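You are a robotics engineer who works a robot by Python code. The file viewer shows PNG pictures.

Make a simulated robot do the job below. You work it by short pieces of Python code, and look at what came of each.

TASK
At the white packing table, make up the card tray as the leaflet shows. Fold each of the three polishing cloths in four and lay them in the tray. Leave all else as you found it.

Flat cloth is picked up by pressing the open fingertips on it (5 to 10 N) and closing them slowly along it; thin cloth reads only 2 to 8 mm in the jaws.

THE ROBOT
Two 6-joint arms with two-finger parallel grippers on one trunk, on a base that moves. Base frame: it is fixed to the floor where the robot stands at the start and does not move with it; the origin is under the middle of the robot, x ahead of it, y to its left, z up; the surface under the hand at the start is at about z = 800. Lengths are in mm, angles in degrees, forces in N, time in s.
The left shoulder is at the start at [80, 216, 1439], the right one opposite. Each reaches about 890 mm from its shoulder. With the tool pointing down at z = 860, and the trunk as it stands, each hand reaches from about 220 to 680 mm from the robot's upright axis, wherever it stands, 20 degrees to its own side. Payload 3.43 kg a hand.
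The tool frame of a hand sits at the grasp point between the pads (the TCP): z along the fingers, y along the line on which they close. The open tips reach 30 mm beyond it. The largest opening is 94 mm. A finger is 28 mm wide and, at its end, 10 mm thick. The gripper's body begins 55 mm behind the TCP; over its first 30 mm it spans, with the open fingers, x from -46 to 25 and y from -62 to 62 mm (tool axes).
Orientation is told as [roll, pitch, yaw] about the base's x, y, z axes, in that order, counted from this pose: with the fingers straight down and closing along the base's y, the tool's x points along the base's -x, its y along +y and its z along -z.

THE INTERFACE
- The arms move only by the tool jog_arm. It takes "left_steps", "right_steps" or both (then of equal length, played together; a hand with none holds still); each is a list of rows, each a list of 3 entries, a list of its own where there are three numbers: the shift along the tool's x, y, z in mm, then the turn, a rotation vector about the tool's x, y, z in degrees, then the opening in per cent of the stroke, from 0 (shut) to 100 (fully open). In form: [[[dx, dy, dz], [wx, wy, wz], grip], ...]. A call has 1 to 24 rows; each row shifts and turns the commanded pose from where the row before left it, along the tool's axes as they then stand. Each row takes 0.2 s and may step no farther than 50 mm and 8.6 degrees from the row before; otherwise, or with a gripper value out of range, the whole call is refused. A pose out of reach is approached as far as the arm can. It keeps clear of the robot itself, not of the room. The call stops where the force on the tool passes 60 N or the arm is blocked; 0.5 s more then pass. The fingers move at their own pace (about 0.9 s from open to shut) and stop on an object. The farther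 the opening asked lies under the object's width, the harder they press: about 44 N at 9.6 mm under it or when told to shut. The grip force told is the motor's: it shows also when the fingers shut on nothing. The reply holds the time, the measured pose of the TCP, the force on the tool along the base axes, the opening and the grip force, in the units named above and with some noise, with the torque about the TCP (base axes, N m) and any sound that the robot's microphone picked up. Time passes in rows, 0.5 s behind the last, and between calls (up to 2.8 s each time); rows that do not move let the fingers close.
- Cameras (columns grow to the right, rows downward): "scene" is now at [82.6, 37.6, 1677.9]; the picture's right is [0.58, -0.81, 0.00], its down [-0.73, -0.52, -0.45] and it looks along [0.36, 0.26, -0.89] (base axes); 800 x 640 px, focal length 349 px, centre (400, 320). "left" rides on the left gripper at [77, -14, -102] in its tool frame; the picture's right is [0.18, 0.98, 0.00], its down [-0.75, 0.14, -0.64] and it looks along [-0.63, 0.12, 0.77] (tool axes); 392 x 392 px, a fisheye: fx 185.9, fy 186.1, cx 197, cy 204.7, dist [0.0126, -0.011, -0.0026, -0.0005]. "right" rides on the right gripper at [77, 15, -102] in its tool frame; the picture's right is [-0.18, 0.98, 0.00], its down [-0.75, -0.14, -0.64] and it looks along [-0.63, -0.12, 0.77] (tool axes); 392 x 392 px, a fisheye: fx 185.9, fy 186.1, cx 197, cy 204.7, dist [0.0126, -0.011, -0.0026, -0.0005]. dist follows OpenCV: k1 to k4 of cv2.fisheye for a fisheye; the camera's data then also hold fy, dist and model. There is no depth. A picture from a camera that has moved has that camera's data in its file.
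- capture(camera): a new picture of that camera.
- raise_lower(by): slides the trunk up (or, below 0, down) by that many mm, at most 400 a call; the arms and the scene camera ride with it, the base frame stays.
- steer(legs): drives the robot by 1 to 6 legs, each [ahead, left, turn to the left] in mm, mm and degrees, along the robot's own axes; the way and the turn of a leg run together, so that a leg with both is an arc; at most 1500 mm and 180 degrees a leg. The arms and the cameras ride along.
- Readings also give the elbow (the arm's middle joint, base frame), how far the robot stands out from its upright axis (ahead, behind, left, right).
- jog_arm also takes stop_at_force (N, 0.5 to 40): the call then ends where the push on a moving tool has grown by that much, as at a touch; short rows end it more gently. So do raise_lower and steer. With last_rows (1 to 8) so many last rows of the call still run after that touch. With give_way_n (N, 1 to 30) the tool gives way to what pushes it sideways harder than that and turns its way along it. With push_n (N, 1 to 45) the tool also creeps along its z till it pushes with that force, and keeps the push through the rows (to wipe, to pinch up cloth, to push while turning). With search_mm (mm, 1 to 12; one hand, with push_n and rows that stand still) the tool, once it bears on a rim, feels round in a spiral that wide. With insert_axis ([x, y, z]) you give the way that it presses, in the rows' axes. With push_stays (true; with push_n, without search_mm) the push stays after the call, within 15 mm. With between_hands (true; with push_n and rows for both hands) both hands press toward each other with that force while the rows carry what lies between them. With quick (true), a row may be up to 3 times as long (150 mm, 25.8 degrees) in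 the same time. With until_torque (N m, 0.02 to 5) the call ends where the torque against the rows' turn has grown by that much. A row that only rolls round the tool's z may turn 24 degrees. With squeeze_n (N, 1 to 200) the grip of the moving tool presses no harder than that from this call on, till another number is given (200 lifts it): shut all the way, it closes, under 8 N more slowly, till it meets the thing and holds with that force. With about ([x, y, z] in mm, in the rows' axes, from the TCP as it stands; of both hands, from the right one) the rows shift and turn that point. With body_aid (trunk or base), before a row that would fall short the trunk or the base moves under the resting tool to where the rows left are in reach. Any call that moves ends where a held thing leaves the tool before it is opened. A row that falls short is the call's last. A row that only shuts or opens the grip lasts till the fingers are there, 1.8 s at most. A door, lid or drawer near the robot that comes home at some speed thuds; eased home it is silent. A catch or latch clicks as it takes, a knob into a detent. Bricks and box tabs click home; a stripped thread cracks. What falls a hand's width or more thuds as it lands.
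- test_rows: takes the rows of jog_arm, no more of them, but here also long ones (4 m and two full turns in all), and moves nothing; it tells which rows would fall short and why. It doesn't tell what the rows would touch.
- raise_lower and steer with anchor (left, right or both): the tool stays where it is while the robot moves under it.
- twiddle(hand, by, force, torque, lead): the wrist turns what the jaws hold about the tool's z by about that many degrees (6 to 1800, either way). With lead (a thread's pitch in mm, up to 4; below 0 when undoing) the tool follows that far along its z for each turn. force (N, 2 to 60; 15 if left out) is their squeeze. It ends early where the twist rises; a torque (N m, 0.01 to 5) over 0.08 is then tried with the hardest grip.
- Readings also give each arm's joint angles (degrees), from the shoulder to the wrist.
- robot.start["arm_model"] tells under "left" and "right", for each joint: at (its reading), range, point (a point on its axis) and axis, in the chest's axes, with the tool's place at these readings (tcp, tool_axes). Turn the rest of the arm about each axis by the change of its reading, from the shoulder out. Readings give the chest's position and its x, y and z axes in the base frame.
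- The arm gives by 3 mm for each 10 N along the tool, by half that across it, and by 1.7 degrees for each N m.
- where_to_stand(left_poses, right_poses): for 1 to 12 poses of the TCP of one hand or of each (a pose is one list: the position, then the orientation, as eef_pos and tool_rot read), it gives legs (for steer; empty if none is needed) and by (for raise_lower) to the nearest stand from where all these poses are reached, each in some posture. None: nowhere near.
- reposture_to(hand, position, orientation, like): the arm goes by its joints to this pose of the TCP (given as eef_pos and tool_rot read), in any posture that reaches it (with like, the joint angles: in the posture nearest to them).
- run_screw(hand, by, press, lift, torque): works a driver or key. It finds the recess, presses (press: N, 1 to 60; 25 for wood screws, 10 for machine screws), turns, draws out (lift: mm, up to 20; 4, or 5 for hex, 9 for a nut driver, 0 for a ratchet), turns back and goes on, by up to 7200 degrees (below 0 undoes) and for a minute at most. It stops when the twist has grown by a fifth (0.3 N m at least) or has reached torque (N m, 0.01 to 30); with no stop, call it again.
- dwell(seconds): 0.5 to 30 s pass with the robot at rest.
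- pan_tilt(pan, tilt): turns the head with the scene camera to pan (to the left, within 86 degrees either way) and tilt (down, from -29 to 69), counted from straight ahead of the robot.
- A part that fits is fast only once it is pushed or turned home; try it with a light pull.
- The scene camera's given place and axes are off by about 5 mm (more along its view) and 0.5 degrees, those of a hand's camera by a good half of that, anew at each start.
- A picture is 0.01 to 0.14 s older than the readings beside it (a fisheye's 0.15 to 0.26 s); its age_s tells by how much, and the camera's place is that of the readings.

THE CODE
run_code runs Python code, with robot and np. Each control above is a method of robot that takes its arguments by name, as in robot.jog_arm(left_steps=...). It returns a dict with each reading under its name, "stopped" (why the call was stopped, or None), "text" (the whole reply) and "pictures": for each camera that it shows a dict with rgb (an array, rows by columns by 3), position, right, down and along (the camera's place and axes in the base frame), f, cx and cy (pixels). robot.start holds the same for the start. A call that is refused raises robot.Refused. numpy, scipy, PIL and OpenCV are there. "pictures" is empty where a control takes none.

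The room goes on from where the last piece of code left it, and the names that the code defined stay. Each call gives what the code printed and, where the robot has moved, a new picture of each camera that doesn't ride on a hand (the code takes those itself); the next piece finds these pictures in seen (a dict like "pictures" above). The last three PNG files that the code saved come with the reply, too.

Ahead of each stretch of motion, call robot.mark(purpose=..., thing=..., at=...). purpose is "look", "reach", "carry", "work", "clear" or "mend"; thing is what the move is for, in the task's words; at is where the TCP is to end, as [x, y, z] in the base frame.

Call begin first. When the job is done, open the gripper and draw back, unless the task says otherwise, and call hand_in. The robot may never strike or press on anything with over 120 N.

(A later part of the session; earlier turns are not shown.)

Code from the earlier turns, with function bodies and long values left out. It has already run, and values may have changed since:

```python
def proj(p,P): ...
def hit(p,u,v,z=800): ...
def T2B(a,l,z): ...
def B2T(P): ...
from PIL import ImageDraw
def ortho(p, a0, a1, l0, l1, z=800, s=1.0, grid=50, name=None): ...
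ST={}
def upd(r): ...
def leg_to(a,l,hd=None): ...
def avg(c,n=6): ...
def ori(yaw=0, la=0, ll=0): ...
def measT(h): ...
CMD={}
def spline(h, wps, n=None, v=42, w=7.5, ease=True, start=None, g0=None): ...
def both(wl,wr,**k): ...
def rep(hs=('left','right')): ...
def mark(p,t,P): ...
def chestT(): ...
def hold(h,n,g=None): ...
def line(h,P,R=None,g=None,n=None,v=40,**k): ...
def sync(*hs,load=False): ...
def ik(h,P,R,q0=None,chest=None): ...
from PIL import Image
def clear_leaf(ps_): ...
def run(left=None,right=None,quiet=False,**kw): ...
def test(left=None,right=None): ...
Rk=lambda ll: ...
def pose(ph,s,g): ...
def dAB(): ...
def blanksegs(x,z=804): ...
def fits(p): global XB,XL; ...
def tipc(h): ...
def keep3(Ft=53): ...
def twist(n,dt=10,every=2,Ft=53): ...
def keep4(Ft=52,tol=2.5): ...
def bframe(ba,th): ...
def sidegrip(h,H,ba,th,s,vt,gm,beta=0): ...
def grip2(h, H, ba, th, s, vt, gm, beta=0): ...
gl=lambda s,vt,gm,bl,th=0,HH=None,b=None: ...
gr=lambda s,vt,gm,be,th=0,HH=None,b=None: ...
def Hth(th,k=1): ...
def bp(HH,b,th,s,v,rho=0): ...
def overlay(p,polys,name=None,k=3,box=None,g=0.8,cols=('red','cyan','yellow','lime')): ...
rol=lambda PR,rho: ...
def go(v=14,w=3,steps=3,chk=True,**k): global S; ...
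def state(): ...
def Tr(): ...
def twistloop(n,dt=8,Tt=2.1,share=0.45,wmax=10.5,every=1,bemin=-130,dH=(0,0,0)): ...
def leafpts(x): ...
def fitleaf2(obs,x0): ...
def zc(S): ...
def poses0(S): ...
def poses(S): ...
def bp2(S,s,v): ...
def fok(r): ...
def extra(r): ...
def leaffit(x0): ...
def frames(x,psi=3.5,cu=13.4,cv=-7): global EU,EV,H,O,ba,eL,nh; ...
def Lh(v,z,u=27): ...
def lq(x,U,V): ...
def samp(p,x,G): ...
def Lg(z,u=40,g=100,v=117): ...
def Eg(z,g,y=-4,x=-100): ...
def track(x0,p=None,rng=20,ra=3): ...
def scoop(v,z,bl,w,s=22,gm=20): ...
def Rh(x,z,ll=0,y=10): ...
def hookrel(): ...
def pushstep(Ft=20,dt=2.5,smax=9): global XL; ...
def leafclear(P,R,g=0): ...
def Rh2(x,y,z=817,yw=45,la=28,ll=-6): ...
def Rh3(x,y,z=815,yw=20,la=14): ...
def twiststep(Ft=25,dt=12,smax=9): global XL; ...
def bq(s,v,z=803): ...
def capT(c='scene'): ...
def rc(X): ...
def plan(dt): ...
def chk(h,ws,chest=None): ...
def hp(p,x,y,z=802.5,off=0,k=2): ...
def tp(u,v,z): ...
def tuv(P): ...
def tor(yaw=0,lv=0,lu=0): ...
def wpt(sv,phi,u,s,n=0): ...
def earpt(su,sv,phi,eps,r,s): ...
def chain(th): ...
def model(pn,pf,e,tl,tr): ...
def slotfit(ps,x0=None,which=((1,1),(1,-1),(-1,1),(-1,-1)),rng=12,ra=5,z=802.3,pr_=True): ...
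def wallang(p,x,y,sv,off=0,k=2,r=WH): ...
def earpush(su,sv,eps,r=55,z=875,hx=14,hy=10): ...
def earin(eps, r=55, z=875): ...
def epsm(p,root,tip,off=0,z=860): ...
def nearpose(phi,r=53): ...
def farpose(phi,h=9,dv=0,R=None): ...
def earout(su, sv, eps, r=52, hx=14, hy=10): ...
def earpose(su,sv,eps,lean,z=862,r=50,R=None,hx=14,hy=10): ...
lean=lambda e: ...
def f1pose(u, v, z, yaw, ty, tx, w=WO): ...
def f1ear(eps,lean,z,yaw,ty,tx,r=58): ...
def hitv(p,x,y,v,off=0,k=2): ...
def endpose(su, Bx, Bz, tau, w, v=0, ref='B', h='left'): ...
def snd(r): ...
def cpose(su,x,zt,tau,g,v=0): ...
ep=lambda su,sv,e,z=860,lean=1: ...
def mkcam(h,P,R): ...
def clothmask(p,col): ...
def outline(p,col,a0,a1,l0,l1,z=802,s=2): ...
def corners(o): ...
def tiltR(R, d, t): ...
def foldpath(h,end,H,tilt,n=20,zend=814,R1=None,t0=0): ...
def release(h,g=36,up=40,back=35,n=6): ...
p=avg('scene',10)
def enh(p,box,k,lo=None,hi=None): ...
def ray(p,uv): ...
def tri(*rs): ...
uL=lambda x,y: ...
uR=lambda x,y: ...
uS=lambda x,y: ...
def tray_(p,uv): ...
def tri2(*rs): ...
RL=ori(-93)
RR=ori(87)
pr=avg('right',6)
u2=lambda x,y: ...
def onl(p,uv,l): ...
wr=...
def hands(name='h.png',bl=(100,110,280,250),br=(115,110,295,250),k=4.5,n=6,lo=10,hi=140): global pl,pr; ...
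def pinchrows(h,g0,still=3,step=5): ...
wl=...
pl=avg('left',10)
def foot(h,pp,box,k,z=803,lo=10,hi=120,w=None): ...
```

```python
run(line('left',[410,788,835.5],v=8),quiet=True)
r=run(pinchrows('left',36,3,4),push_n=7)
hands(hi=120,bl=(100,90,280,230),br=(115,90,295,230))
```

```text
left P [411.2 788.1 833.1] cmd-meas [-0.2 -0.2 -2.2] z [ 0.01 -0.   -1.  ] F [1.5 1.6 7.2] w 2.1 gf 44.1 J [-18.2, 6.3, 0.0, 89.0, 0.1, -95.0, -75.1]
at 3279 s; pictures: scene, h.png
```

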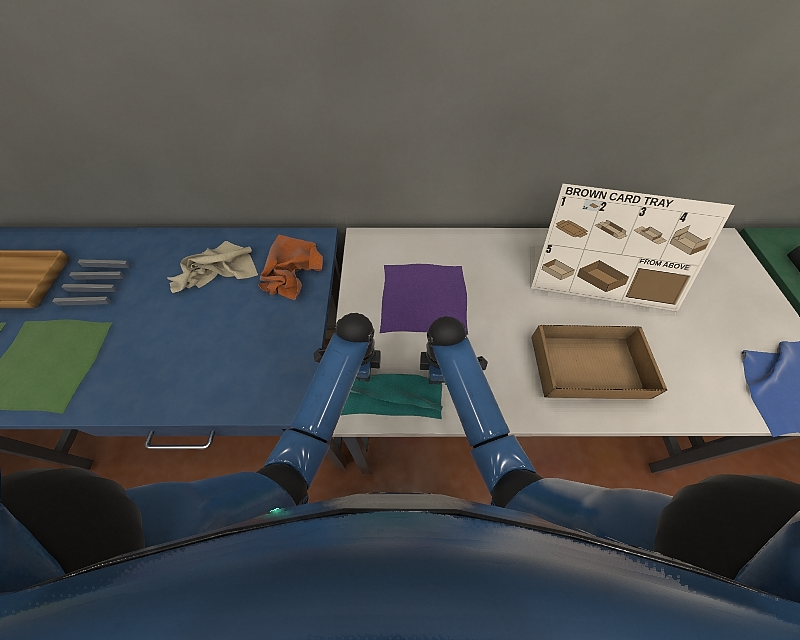

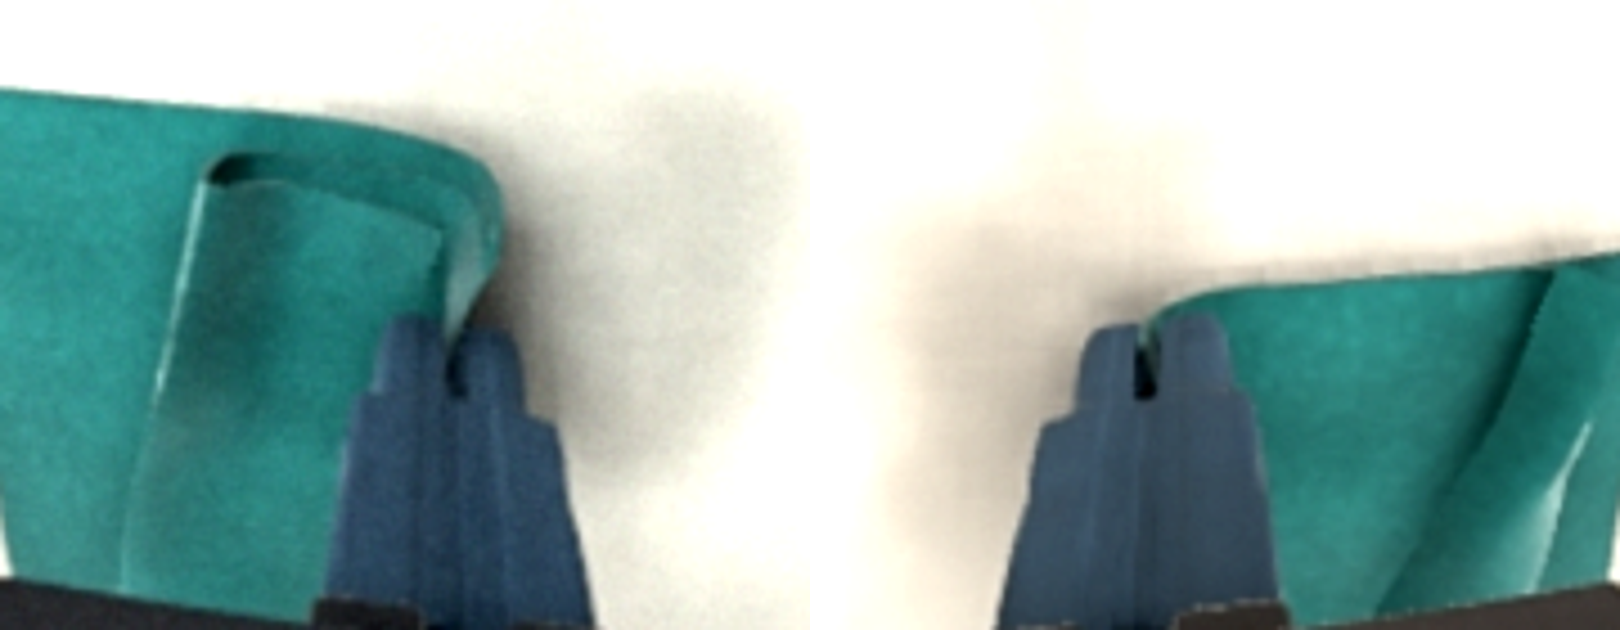

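```python
mark('mend','teal polishing cloth (hang it by its fold)',[455,770,968])
RL0=ori(-90); RR0=ori(90)
wl,wr=both([([412,787,870],ori(-92.5),0),([455,770,968],RL0,0)],[([407,603,870],ori(87.5),0),([455,585,968],RR0,0)],v=16)
assert test(wl,wr); print(len(wl))
r=run(wl,wr)
hands(bl=(70,60,330,260),br=(70,60,330,260),k=3.2)
p=avg('scene',6); enh(p,(320,310,490,440),7,hi=170).save('s.png')
```

```text
TEST ['left hand would fall short: row 11 (row 11: joint 5 at its end (1 is at the shoulder); short by 8.0 mm and 0.0 degrees; the last pose is in reach with the trunk moved by 50.0 mm; with body_aid the robot looks for a place from which the rows are in reach)', 'right hand would fall short: row 10 (row 10: joint 5 at its end (1 is at the shoulder); short by 6.0 mm and 0.0 degrees; the last pose is in reach with the trunk moved by 50.0 mm; with body_aid the robot looks for a place from which the rows are in reach)']
Traceback (most recent call last):
  File "code252", line 4, in <module>
    assert test(wl,wr); print(len(wl))
           ~~~~^^^^^^^
AssertionError
at 3279 s; pictures: scene
```

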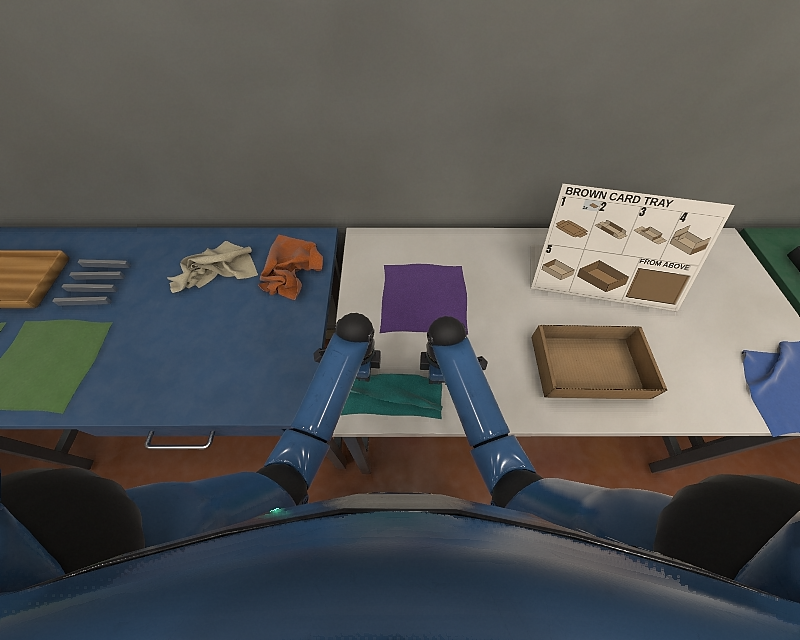

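```python
RL0=ori(-90,10); RR0=ori(90,10)
wl,wr=both([([412,787,870],ori(-92.5,2),0),([450,770,966],RL0,0)],[([407,603,870],ori(87.5,2),0),([450,585,966],RR0,0)],v=16)
assert test(wl,wr); print(len(wl))
r=run(wl,wr)
hands(bl=(70,60,330,260),br=(70,60,330,260),k=3.2)
p=avg('scene',6); enh(p,(320,310,490,440),7,hi=170).save('s.png')
```

```text
11
left P [450.6 770.  966. ] cmd-meas [-0.6  0.   0. ] z [ 0.17  0.   -0.99] F [0.5 1.  0.1] w 2.1 gf 43.7 J [-20.5, 11.6, 0.0, 106.0, -3.6, -108.6, -71.2]
right P [450.5 584.8 964.3] cmd-meas [-0.5  0.2  1.7] z [ 0.17 -0.   -0.99] F [ 0.5 -2.4 -1.9] w 2.4 gf 43.9 J [-15.2, 9.5, 0.0, 108.4, -2.8, -108.5, -75.8]
at 3282 s; pictures: scene, h.png, s.png
```

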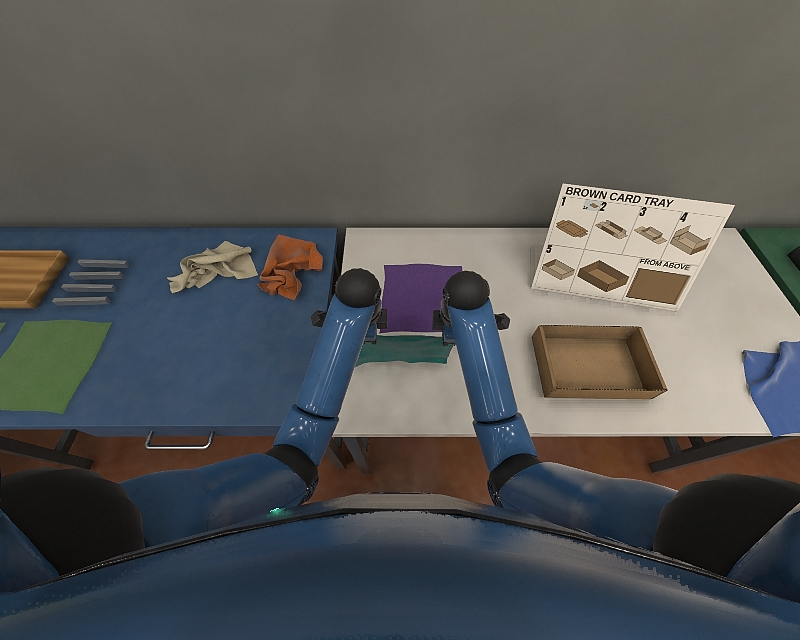

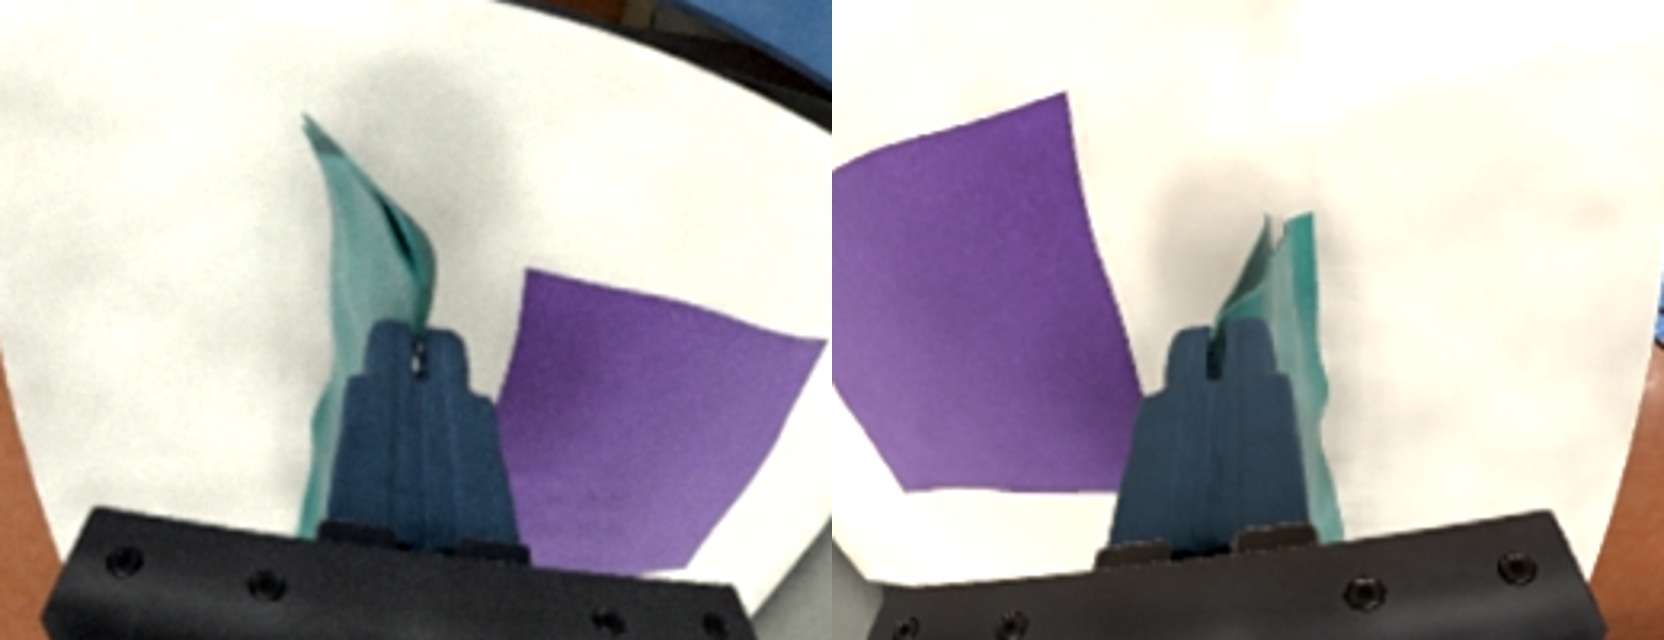

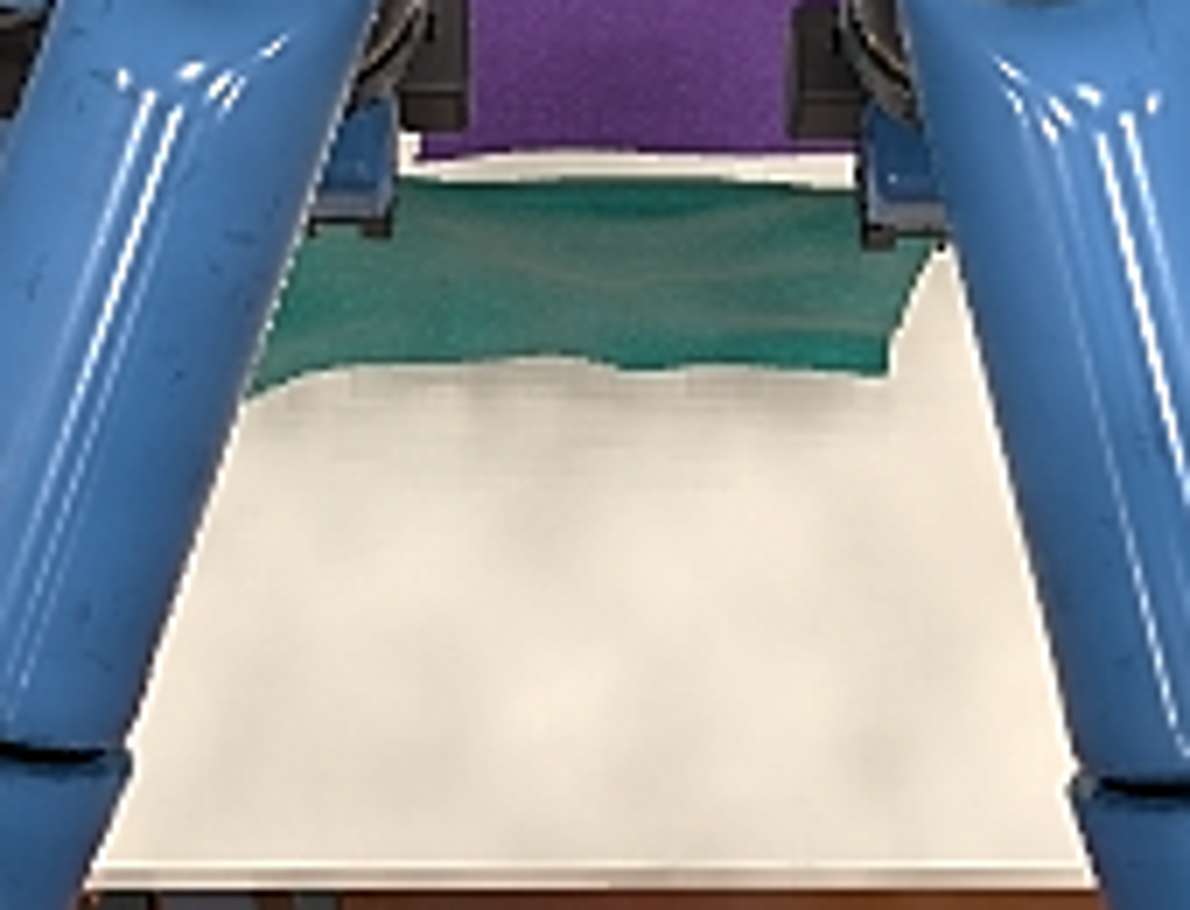

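```python
def U(box,k,off=0): return lambda x,y:((x-off+.5)/k-.5+box[0],(y+.5)/k-.5+box[1])
ul=U((70,60),3.2); ur=U((70,60),3.2,832); us=U((320,310),7)
print(tri2(tray_(pl,ul(305,113)),tray_(p,us(235,408))))
print(tri2(tray_(pr,ur(1312,212)),tray_(p,us(888,377))))
for z in(810,820,830): print(z,B2T(hit(pr,*ur(1268,212),z)).round(1),B2T(hit(pl,*ul(305,113),z)).round(1))
```

```text
(array([425.6, 817.4, 822.2]), [1.0, 1.0])
(array([442.5, 578.6, 818.2]), [2.0, 2.0])
810 [463.8 580.4 810. ] [426.5 815.  810. ]
820 [462.  577.5 820. ] [426.2 816.3 820. ]
830 [460.3 574.6 830. ] [425.9 817.6 830. ]
at 3282 s; pictures: none, as the robot has not moved
```

```python
mark('work','teal polishing cloth (lay the half fold down)',[483,765,837])
def tipw(T,R,g=0): return (np.asarray(T,float)-30*R[:,2],R,g)
prof=[(400,936,10),(350,930,9),(352,917,7),(395,890,2),(435,855,-4),(465,824,-9),(478,808,-12)]
wl,wr=both([tipw([a,765,z],ori(-90,t)) for a,z,t in prof],[tipw([a,580,z],ori(90,t)) for a,z,t in prof],v=17)
print(len(wl)); print(chk('left',wl)); assert test(wl,wr)
r=run(wl,wr)
hands(bl=(20,80,300,280),br=(95,80,375,280),k=3)
p=avg('scene',6); enh(p,(320,310,490,440),7,hi=170).save('s.png')
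```

```text
19
[[ -21.   10.  108.   -4. -109.  -71.    0.]
 [ -22.    8.  110.   -4. -109.  -70.    0.]
 [ -23.    6.  113.   -4. -110.  -69.    0.]
 [ -24.    4.  116.   -4. -110.  -68.    0.]
 [ -26.    1.  119.   -4. -111.  -66.    0.]
 [ -27.   -1.  121.   -5. -112.  -65.    0.]
 [ -28.   -3.  122.   -4. -111.  -64.    0.]
 [ -27.   -2.  118.   -3. -111.  -65.    0.]
 [ -25.    0.  115.   -2. -110.  -66.    0.]
 [ -24.    3.  110.   -2. -110.  -67.    0.]
 [ -23.    6.  105.   -1. -109.  -68.    0.]
 [ -22.    8.  100.   -0. -109.  -69.    0.]
 [ -21.   11.   95.    1. -108.  -69.    0.]
 [ -20.   13.   90.    1. -106.  -70.    0.]
 [ -19.   16.   84.    2. -105.  -71.    0.]
 [ -18.   19.   77.    2. -103.  -72.    0.]
 [ -18.   22.   70.    3. -101.  -72.    0.]
 [ -17.   26.   63.    3.  -99.  -73.    0.]
 [ -17.   27.   59.    3.  -97.  -73.    0.]
 [ -17.   27.   59.    3.  -97.  -73.    0.]]
left P [484.  765.5 837.6] cmd-meas [ 0.2 -0.5 -0.3] z [-0.21  0.   -0.98] F [1.8 0.6 0.6] w 2.1 gf 44.5 J [-16.7, 27.5, 0.0, 58.5, 3.4, -97.6, -73.6]
right P [483.6 580.1 836. ] cmd-meas [ 0.7 -0.1  1.3] z [-0.21 -0.01 -0.98] F [ 1.3 -1.2  0.4] w 2.4 gf 43.4 J [-11.4, 24.9, 0.0, 62.3, 2.2, -99.2, -78.3]
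at 3287 s; pictures: scene, h.png, s.png
```

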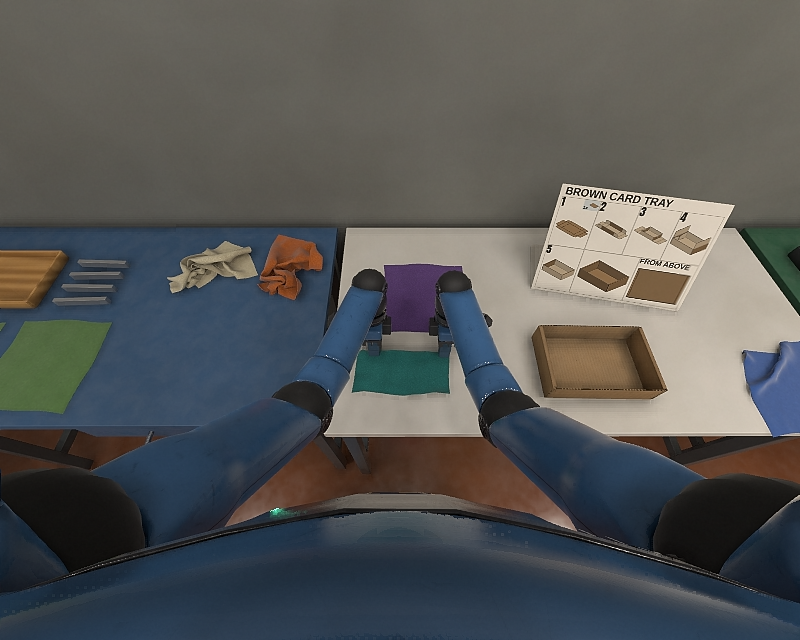

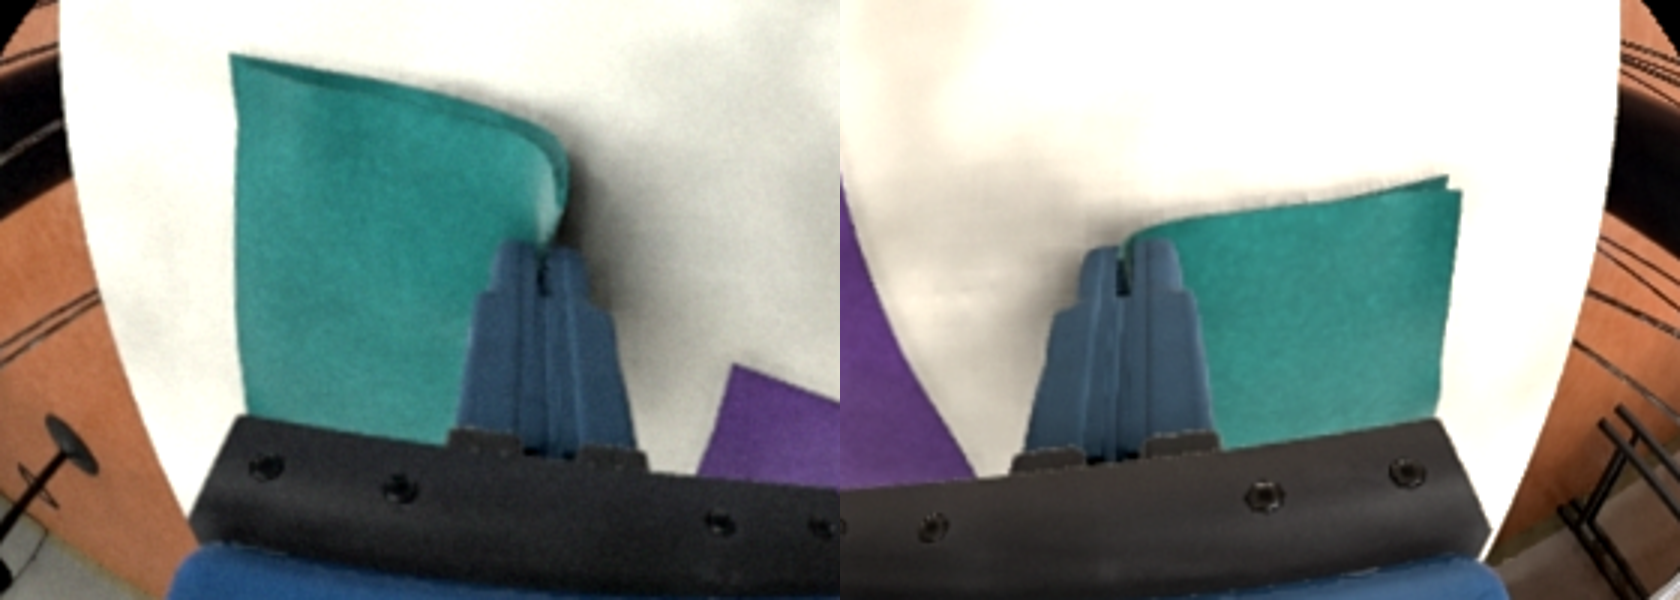

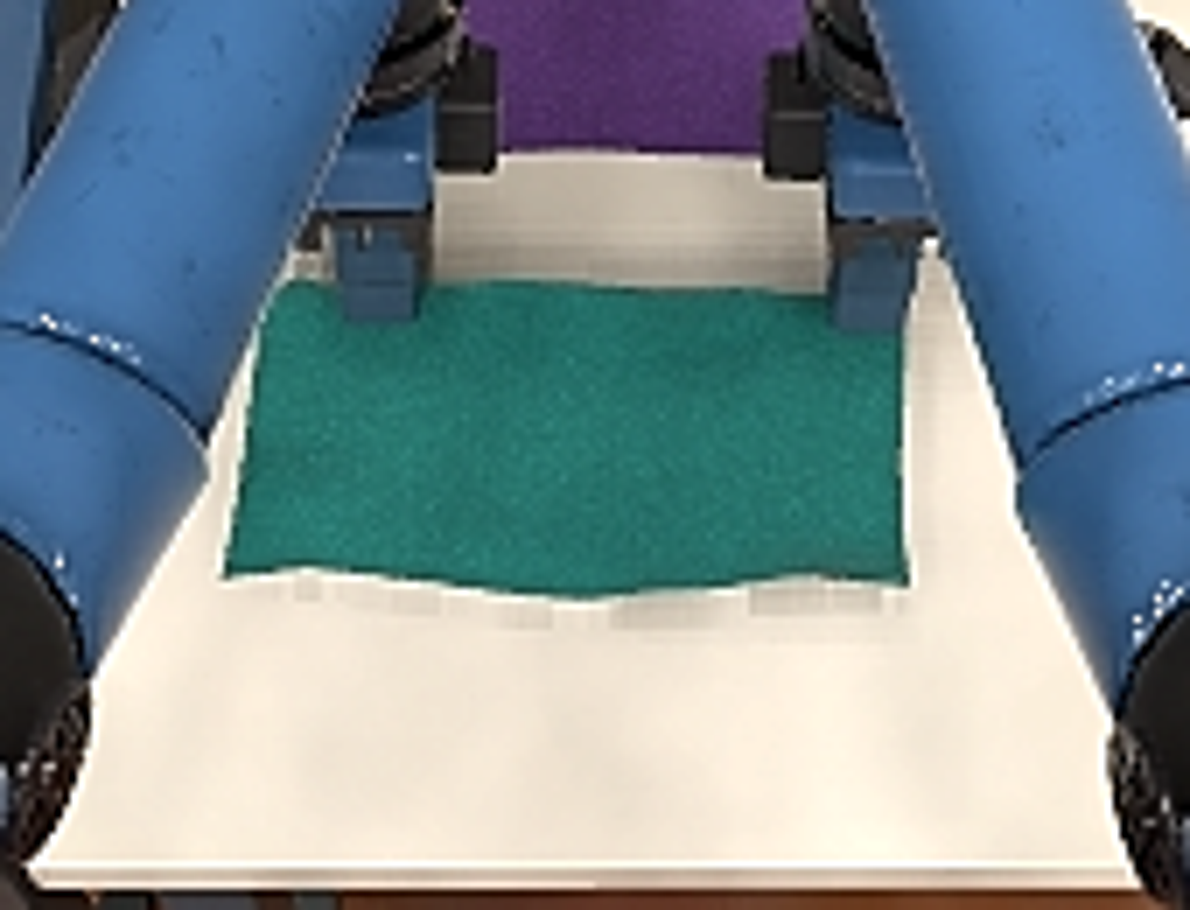

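```python
for h,l,y in(('left',735,-90),('right',520,90)):
    print(h,[ (ik(h,np.array([a,l,z]),ori(y,t),None,[40,628,1401.5])[0][[0,1,3,4,5,6]].round(),round(ik(h,np.array([a,l,z]),ori(y,t),None,[40,628,1401.5])[1],1)) for a,z,t in((668,831,0),(665,965,5),(530,832,25))])
mark('clear','teal polishing cloth',[540,790,885])
def letgo(h,P1,R1,g=36,v=22):
    P,R=CMD[h]
    ws=[(P+[0,0,0.5],R,12),(P+[0,0,2],R,15),(P+[0,0,5],R,18),(P+[0,0,11],R,20),(P+[0,0,21],R,26)]
    return ws,(P1,R1,g)
wl,el=letgo('left',np.array([540,795,885.]),ori(-90)); wr,er=letgo('right',np.array([540,580,885.]),ori(90))
wl+=spline('left',[el],n=4,start=wl[-1][:2],g0=36); wr+=spline('right',[er],n=4,start=wr[-1][:2],g0=36)
assert test(wl,wr); run(wl,wr)
mark('reach','purple polishing cloth',[625,735,885])
r=upd(robot.steer(legs=[leg_to(40,630)])); print(r['stopped'],extra(r)); sync(); rep(); print(chestT()[0])
p=avg('scene',8); ortho(p,300,850,450,900,z=802,s=2,name='o.png')
hands(bl=(0,40,392,280),br=(0,40,392,280),k=2.1,hi=200)
```

```text
left [(array([-11.,  40.,  37.,   0., -77., -79.]), np.float64(0.0)), (array([ -12.,   32.,   74.,   -1., -102.,  -79.]), np.float64(0.0)), (array([-19.,  -2.,  95.,  -8., -69., -70.]), np.float64(0.0))]
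right [(array([-11.,  39.,  38.,   0., -77., -79.]), np.float64(0.0)), (array([ -11.,   32.,   75.,   -1., -102.,  -79.]), np.float64(0.0)), (array([-18.,  -3.,  96.,  -8., -69., -70.]), np.float64(0.0))]
left P [540.3 795.7 884.4] cmd-meas [-0.3 -0.7  0.6] z [-0.01  0.   -1.  ] F [0.8 1.5 0.5] w 33.9 gf 0.1 J [-13.0, 27.6, 0.0, 67.6, 0.1, -95.5, -77.4]
right P [539.5 579.4 882.9] cmd-meas [0.5 0.6 2.1] z [-0. -0. -1.] F [-0.4 -1.2 -0.9] w 33.2 gf 0.0 J [-11.0, 26.5, 0.0, 69.2, -0.1, -95.8, -78.8]
None []
left P [629.  728.3 885. ] cmd-meas [0. 0. 0.] z [-0. -0. -1.] F [1.7 2.5 0.6] w 33.9 gf 0.0 J [-13.0, 27.6, 0.0, 67.6, 0.1, -95.5, -77.4]
right P [627.6 512.1 883.6] cmd-meas [0. 0. 0.] z [-0. -0. -1.] F [ 1.  -1.6 -0.1] w 33.2 gf 0.1 J [-11.0, 26.5, 0.0, 69.1, -0.1, -95.8, -78.8]
[  42.44676604  630.91340297 1401.5       ]
at 3291 s; pictures: scene, o.png, h.png
```

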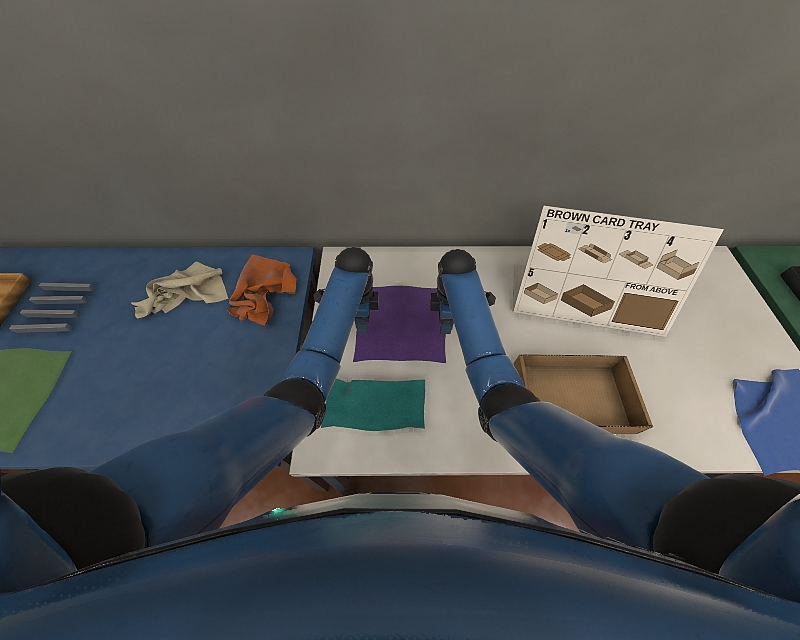

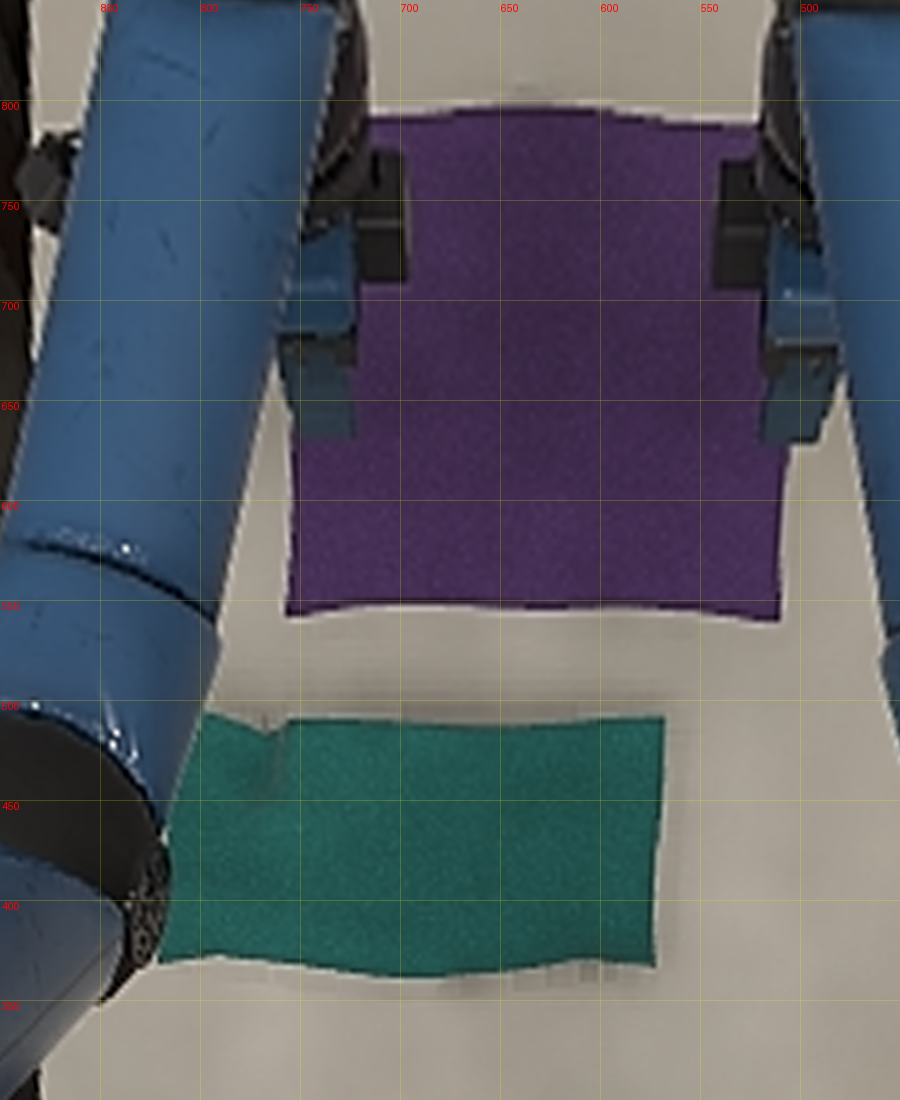

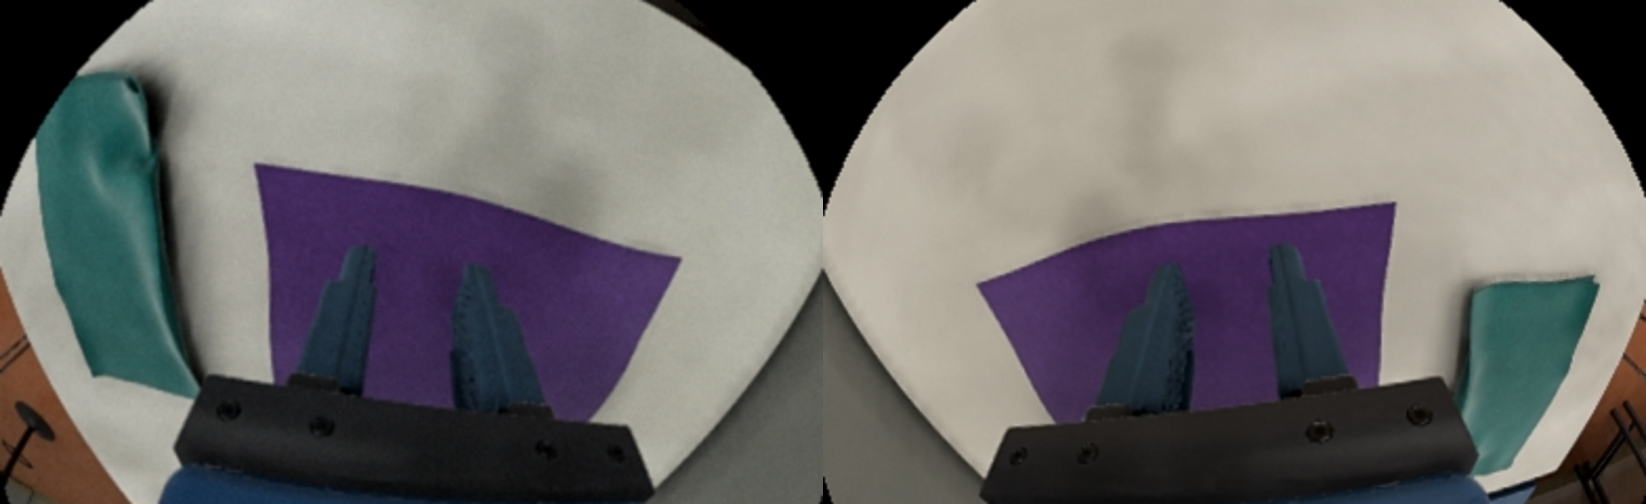

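```python
ul=U((0,40),2.1); ur=U((0,40),2.1,823)
c={'NL':B2T(hit(pl,*ul(255,163),801.5)),'FL':B2T(hit(pl,*ul(683,258),801.5)),'FR':B2T(hit(pr,*ur(977,284),801.5)),'NR':B2T(hit(pr,*ur(1397,202),801.5))}
print({k:v.round(1) for k,v in c.items()})
print(((c['NL']+c['FL'])/2).round(1),((c['NR']+c['FR'])/2).round(1))
oL=outline(pl,'purple',500,830,690,800); oR=outline(pr,'purple',500,830,460,560)
print(oL[np.abs(oL[:,0]-667)<1][:,1].max(), oR[np.abs(oR[:,0]-665)<1][:,1].min())
A=ortho(pl,330,830,650,880,z=802,s=2); B=ortho(pr,330,830,450,680,z=802,s=2)
I=Image.new('RGB',(A.width+B.width,A.height)); I.paste(A,(0,0)); I.paste(B,(A.width,0)); I.save('o.png')
```

```text
{'NL': array([545.1, 754.9, 801.5]), 'FL': array([792.1, 751.9, 801.5]), 'FR': array([792.5, 504.7, 801.5]), 'NR': array([544.6, 507.3, 801.5])}
[668.6 753.4 801.5] [668.6 506.  801.5]
751.0 500.0
at 3291 s; pictures: o.png
```

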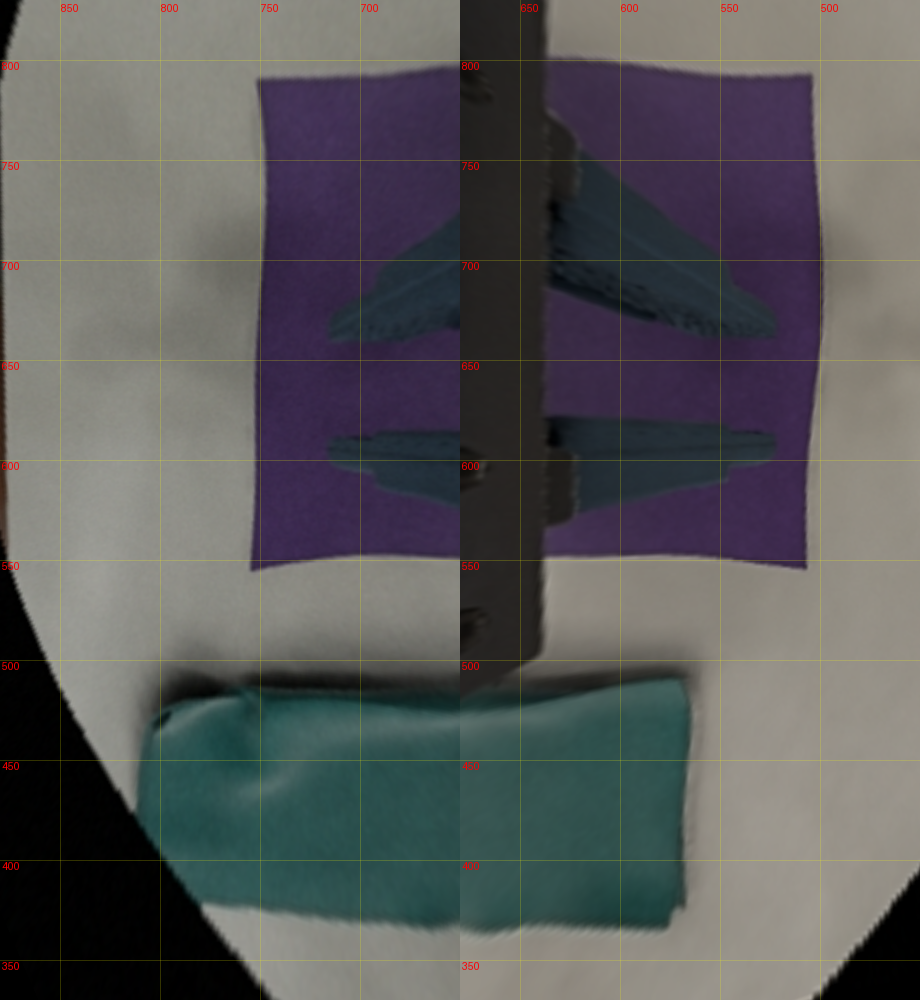

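```python
mark('reach','purple polishing cloth',[668,732,832])
wl,wr=both([([662,731,858],ori(-90),38),([668.3,731.5,834],ori(-90),38)],[([663,518,859],ori(90),38),([669.2,519.5,835],ori(90),38)],v=14)
assert test(wl,wr); run(wl,wr)
mark('work','purple polishing cloth (pinch its middle line)',[668,732,832])
r=run(pinchrows('left',38,4,4),pinchrows('right',38,4,4),push_n=8)
hands(bl=(60,80,340,260),br=(55,80,335,260),k=3,hi=170)
```

```text
left P [669.4 730.4 833.5] cmd-meas [-1.1  1.1  0.5] z [ 0.  0. -1.] F [0.8 2.  3.4] w 33.9 gf 0.1 J [-11.8, 38.2, 0.0, 40.0, 0.0, -78.1, -78.0]
right P [670.1 518.4 834.3] cmd-meas [-0.9  1.1  0.7] z [-0. -0. -1.] F [ 0.5 -1.5 -0.5] w 36.4 gf 0.0 J [-11.0, 38.0, 0.0, 40.5, -0.2, -78.6, -78.8]
left P [669.  730.2 831.8] cmd-meas [-0. -0. -3.] z [ 0.01 -0.   -1.  ] F [0.3 0.1 9.9] w 1.4 gf 33.3 J [-11.9, 38.8, 0.0, 38.4, 0.0, -77.0, -78.1]
right P [670.2 519.2 831.7] cmd-meas [-0.2  0.  -1.5] z [ 0.  0. -1.] F [ 1.2 -0.   5. ] w 2.4 gf 28.9 J [-10.9, 38.9, 0.0, 38.3, 0.1, -77.1, -79.1]
at 3304 s; pictures: scene, h.png
```

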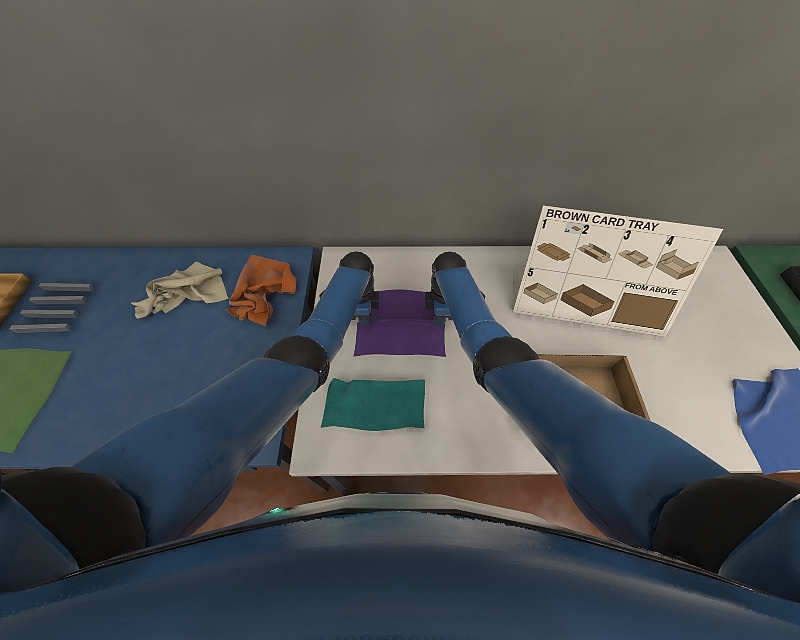

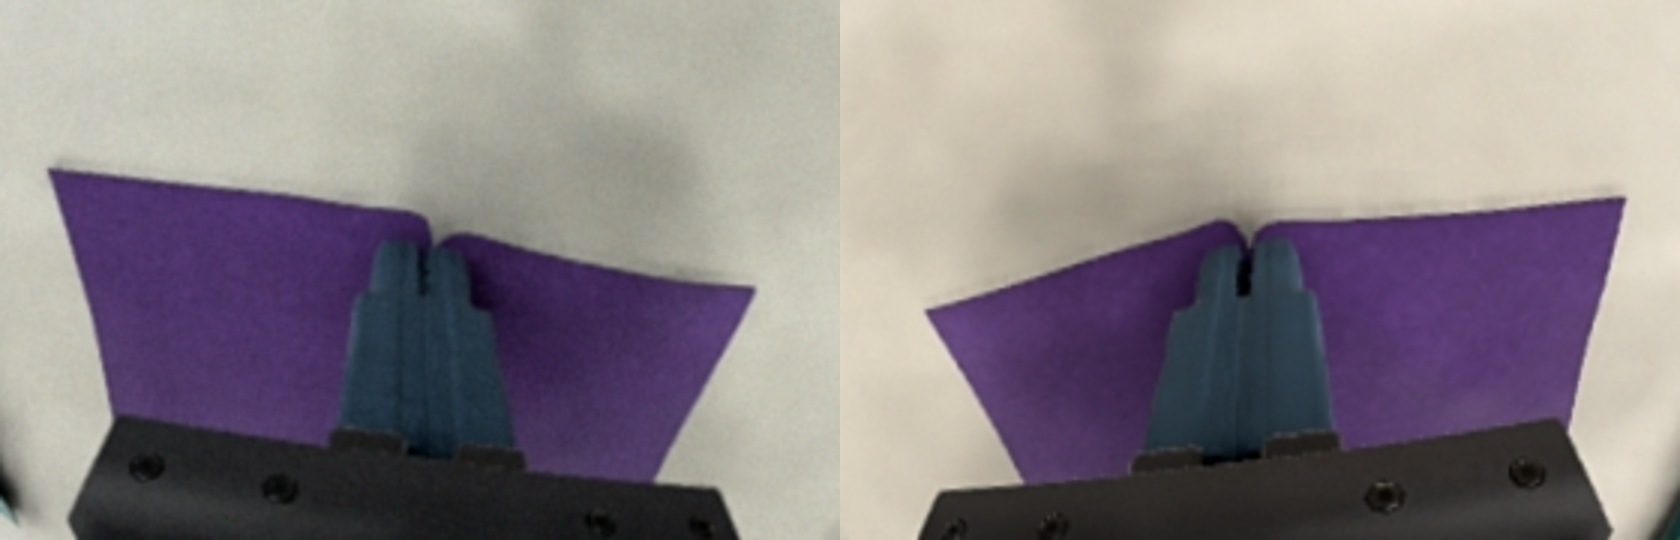

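```python
mark('work','purple polishing cloth (fold in half)',[680,731,958])
prof=[(671,845,1),(683,926,6)]
wl,wr=both([tipw([a,731.5,z],ori(-90,t)) for a,z,t in prof],[tipw([a,519,z],ori(90,t)) for a,z,t in prof],v=16)
print(len(wl)); assert test(wl,wr)
r=run(wl,wr)
hands(bl=(70,60,330,260),br=(70,60,330,260),k=3.2,hi=170)
p=avg('scene',6); enh(p,(320,250,490,400),7,hi=170).save('s.png')
```

```text
10
left P [681.  731.4 954.6] cmd-meas [-1.1  0.1  1.2] z [ 0.1  0.  -1. ] F [1.5 0.  0.9] w 1.4 gf 33.2 J [-12.0, 33.6, 0.0, 70.0, -1.4, -98.3, -78.4]
right P [679.8 519.  952.6] cmd-meas [0.1 0.  3.2] z [ 0.1   0.   -0.99] F [ 0.5  0.3 -1. ] w 2.4 gf 28.8 J [-11.1, 32.8, 0.0, 71.0, -1.0, -98.0, -79.1]
at 3308 s; pictures: scene, h.png, s.png
```

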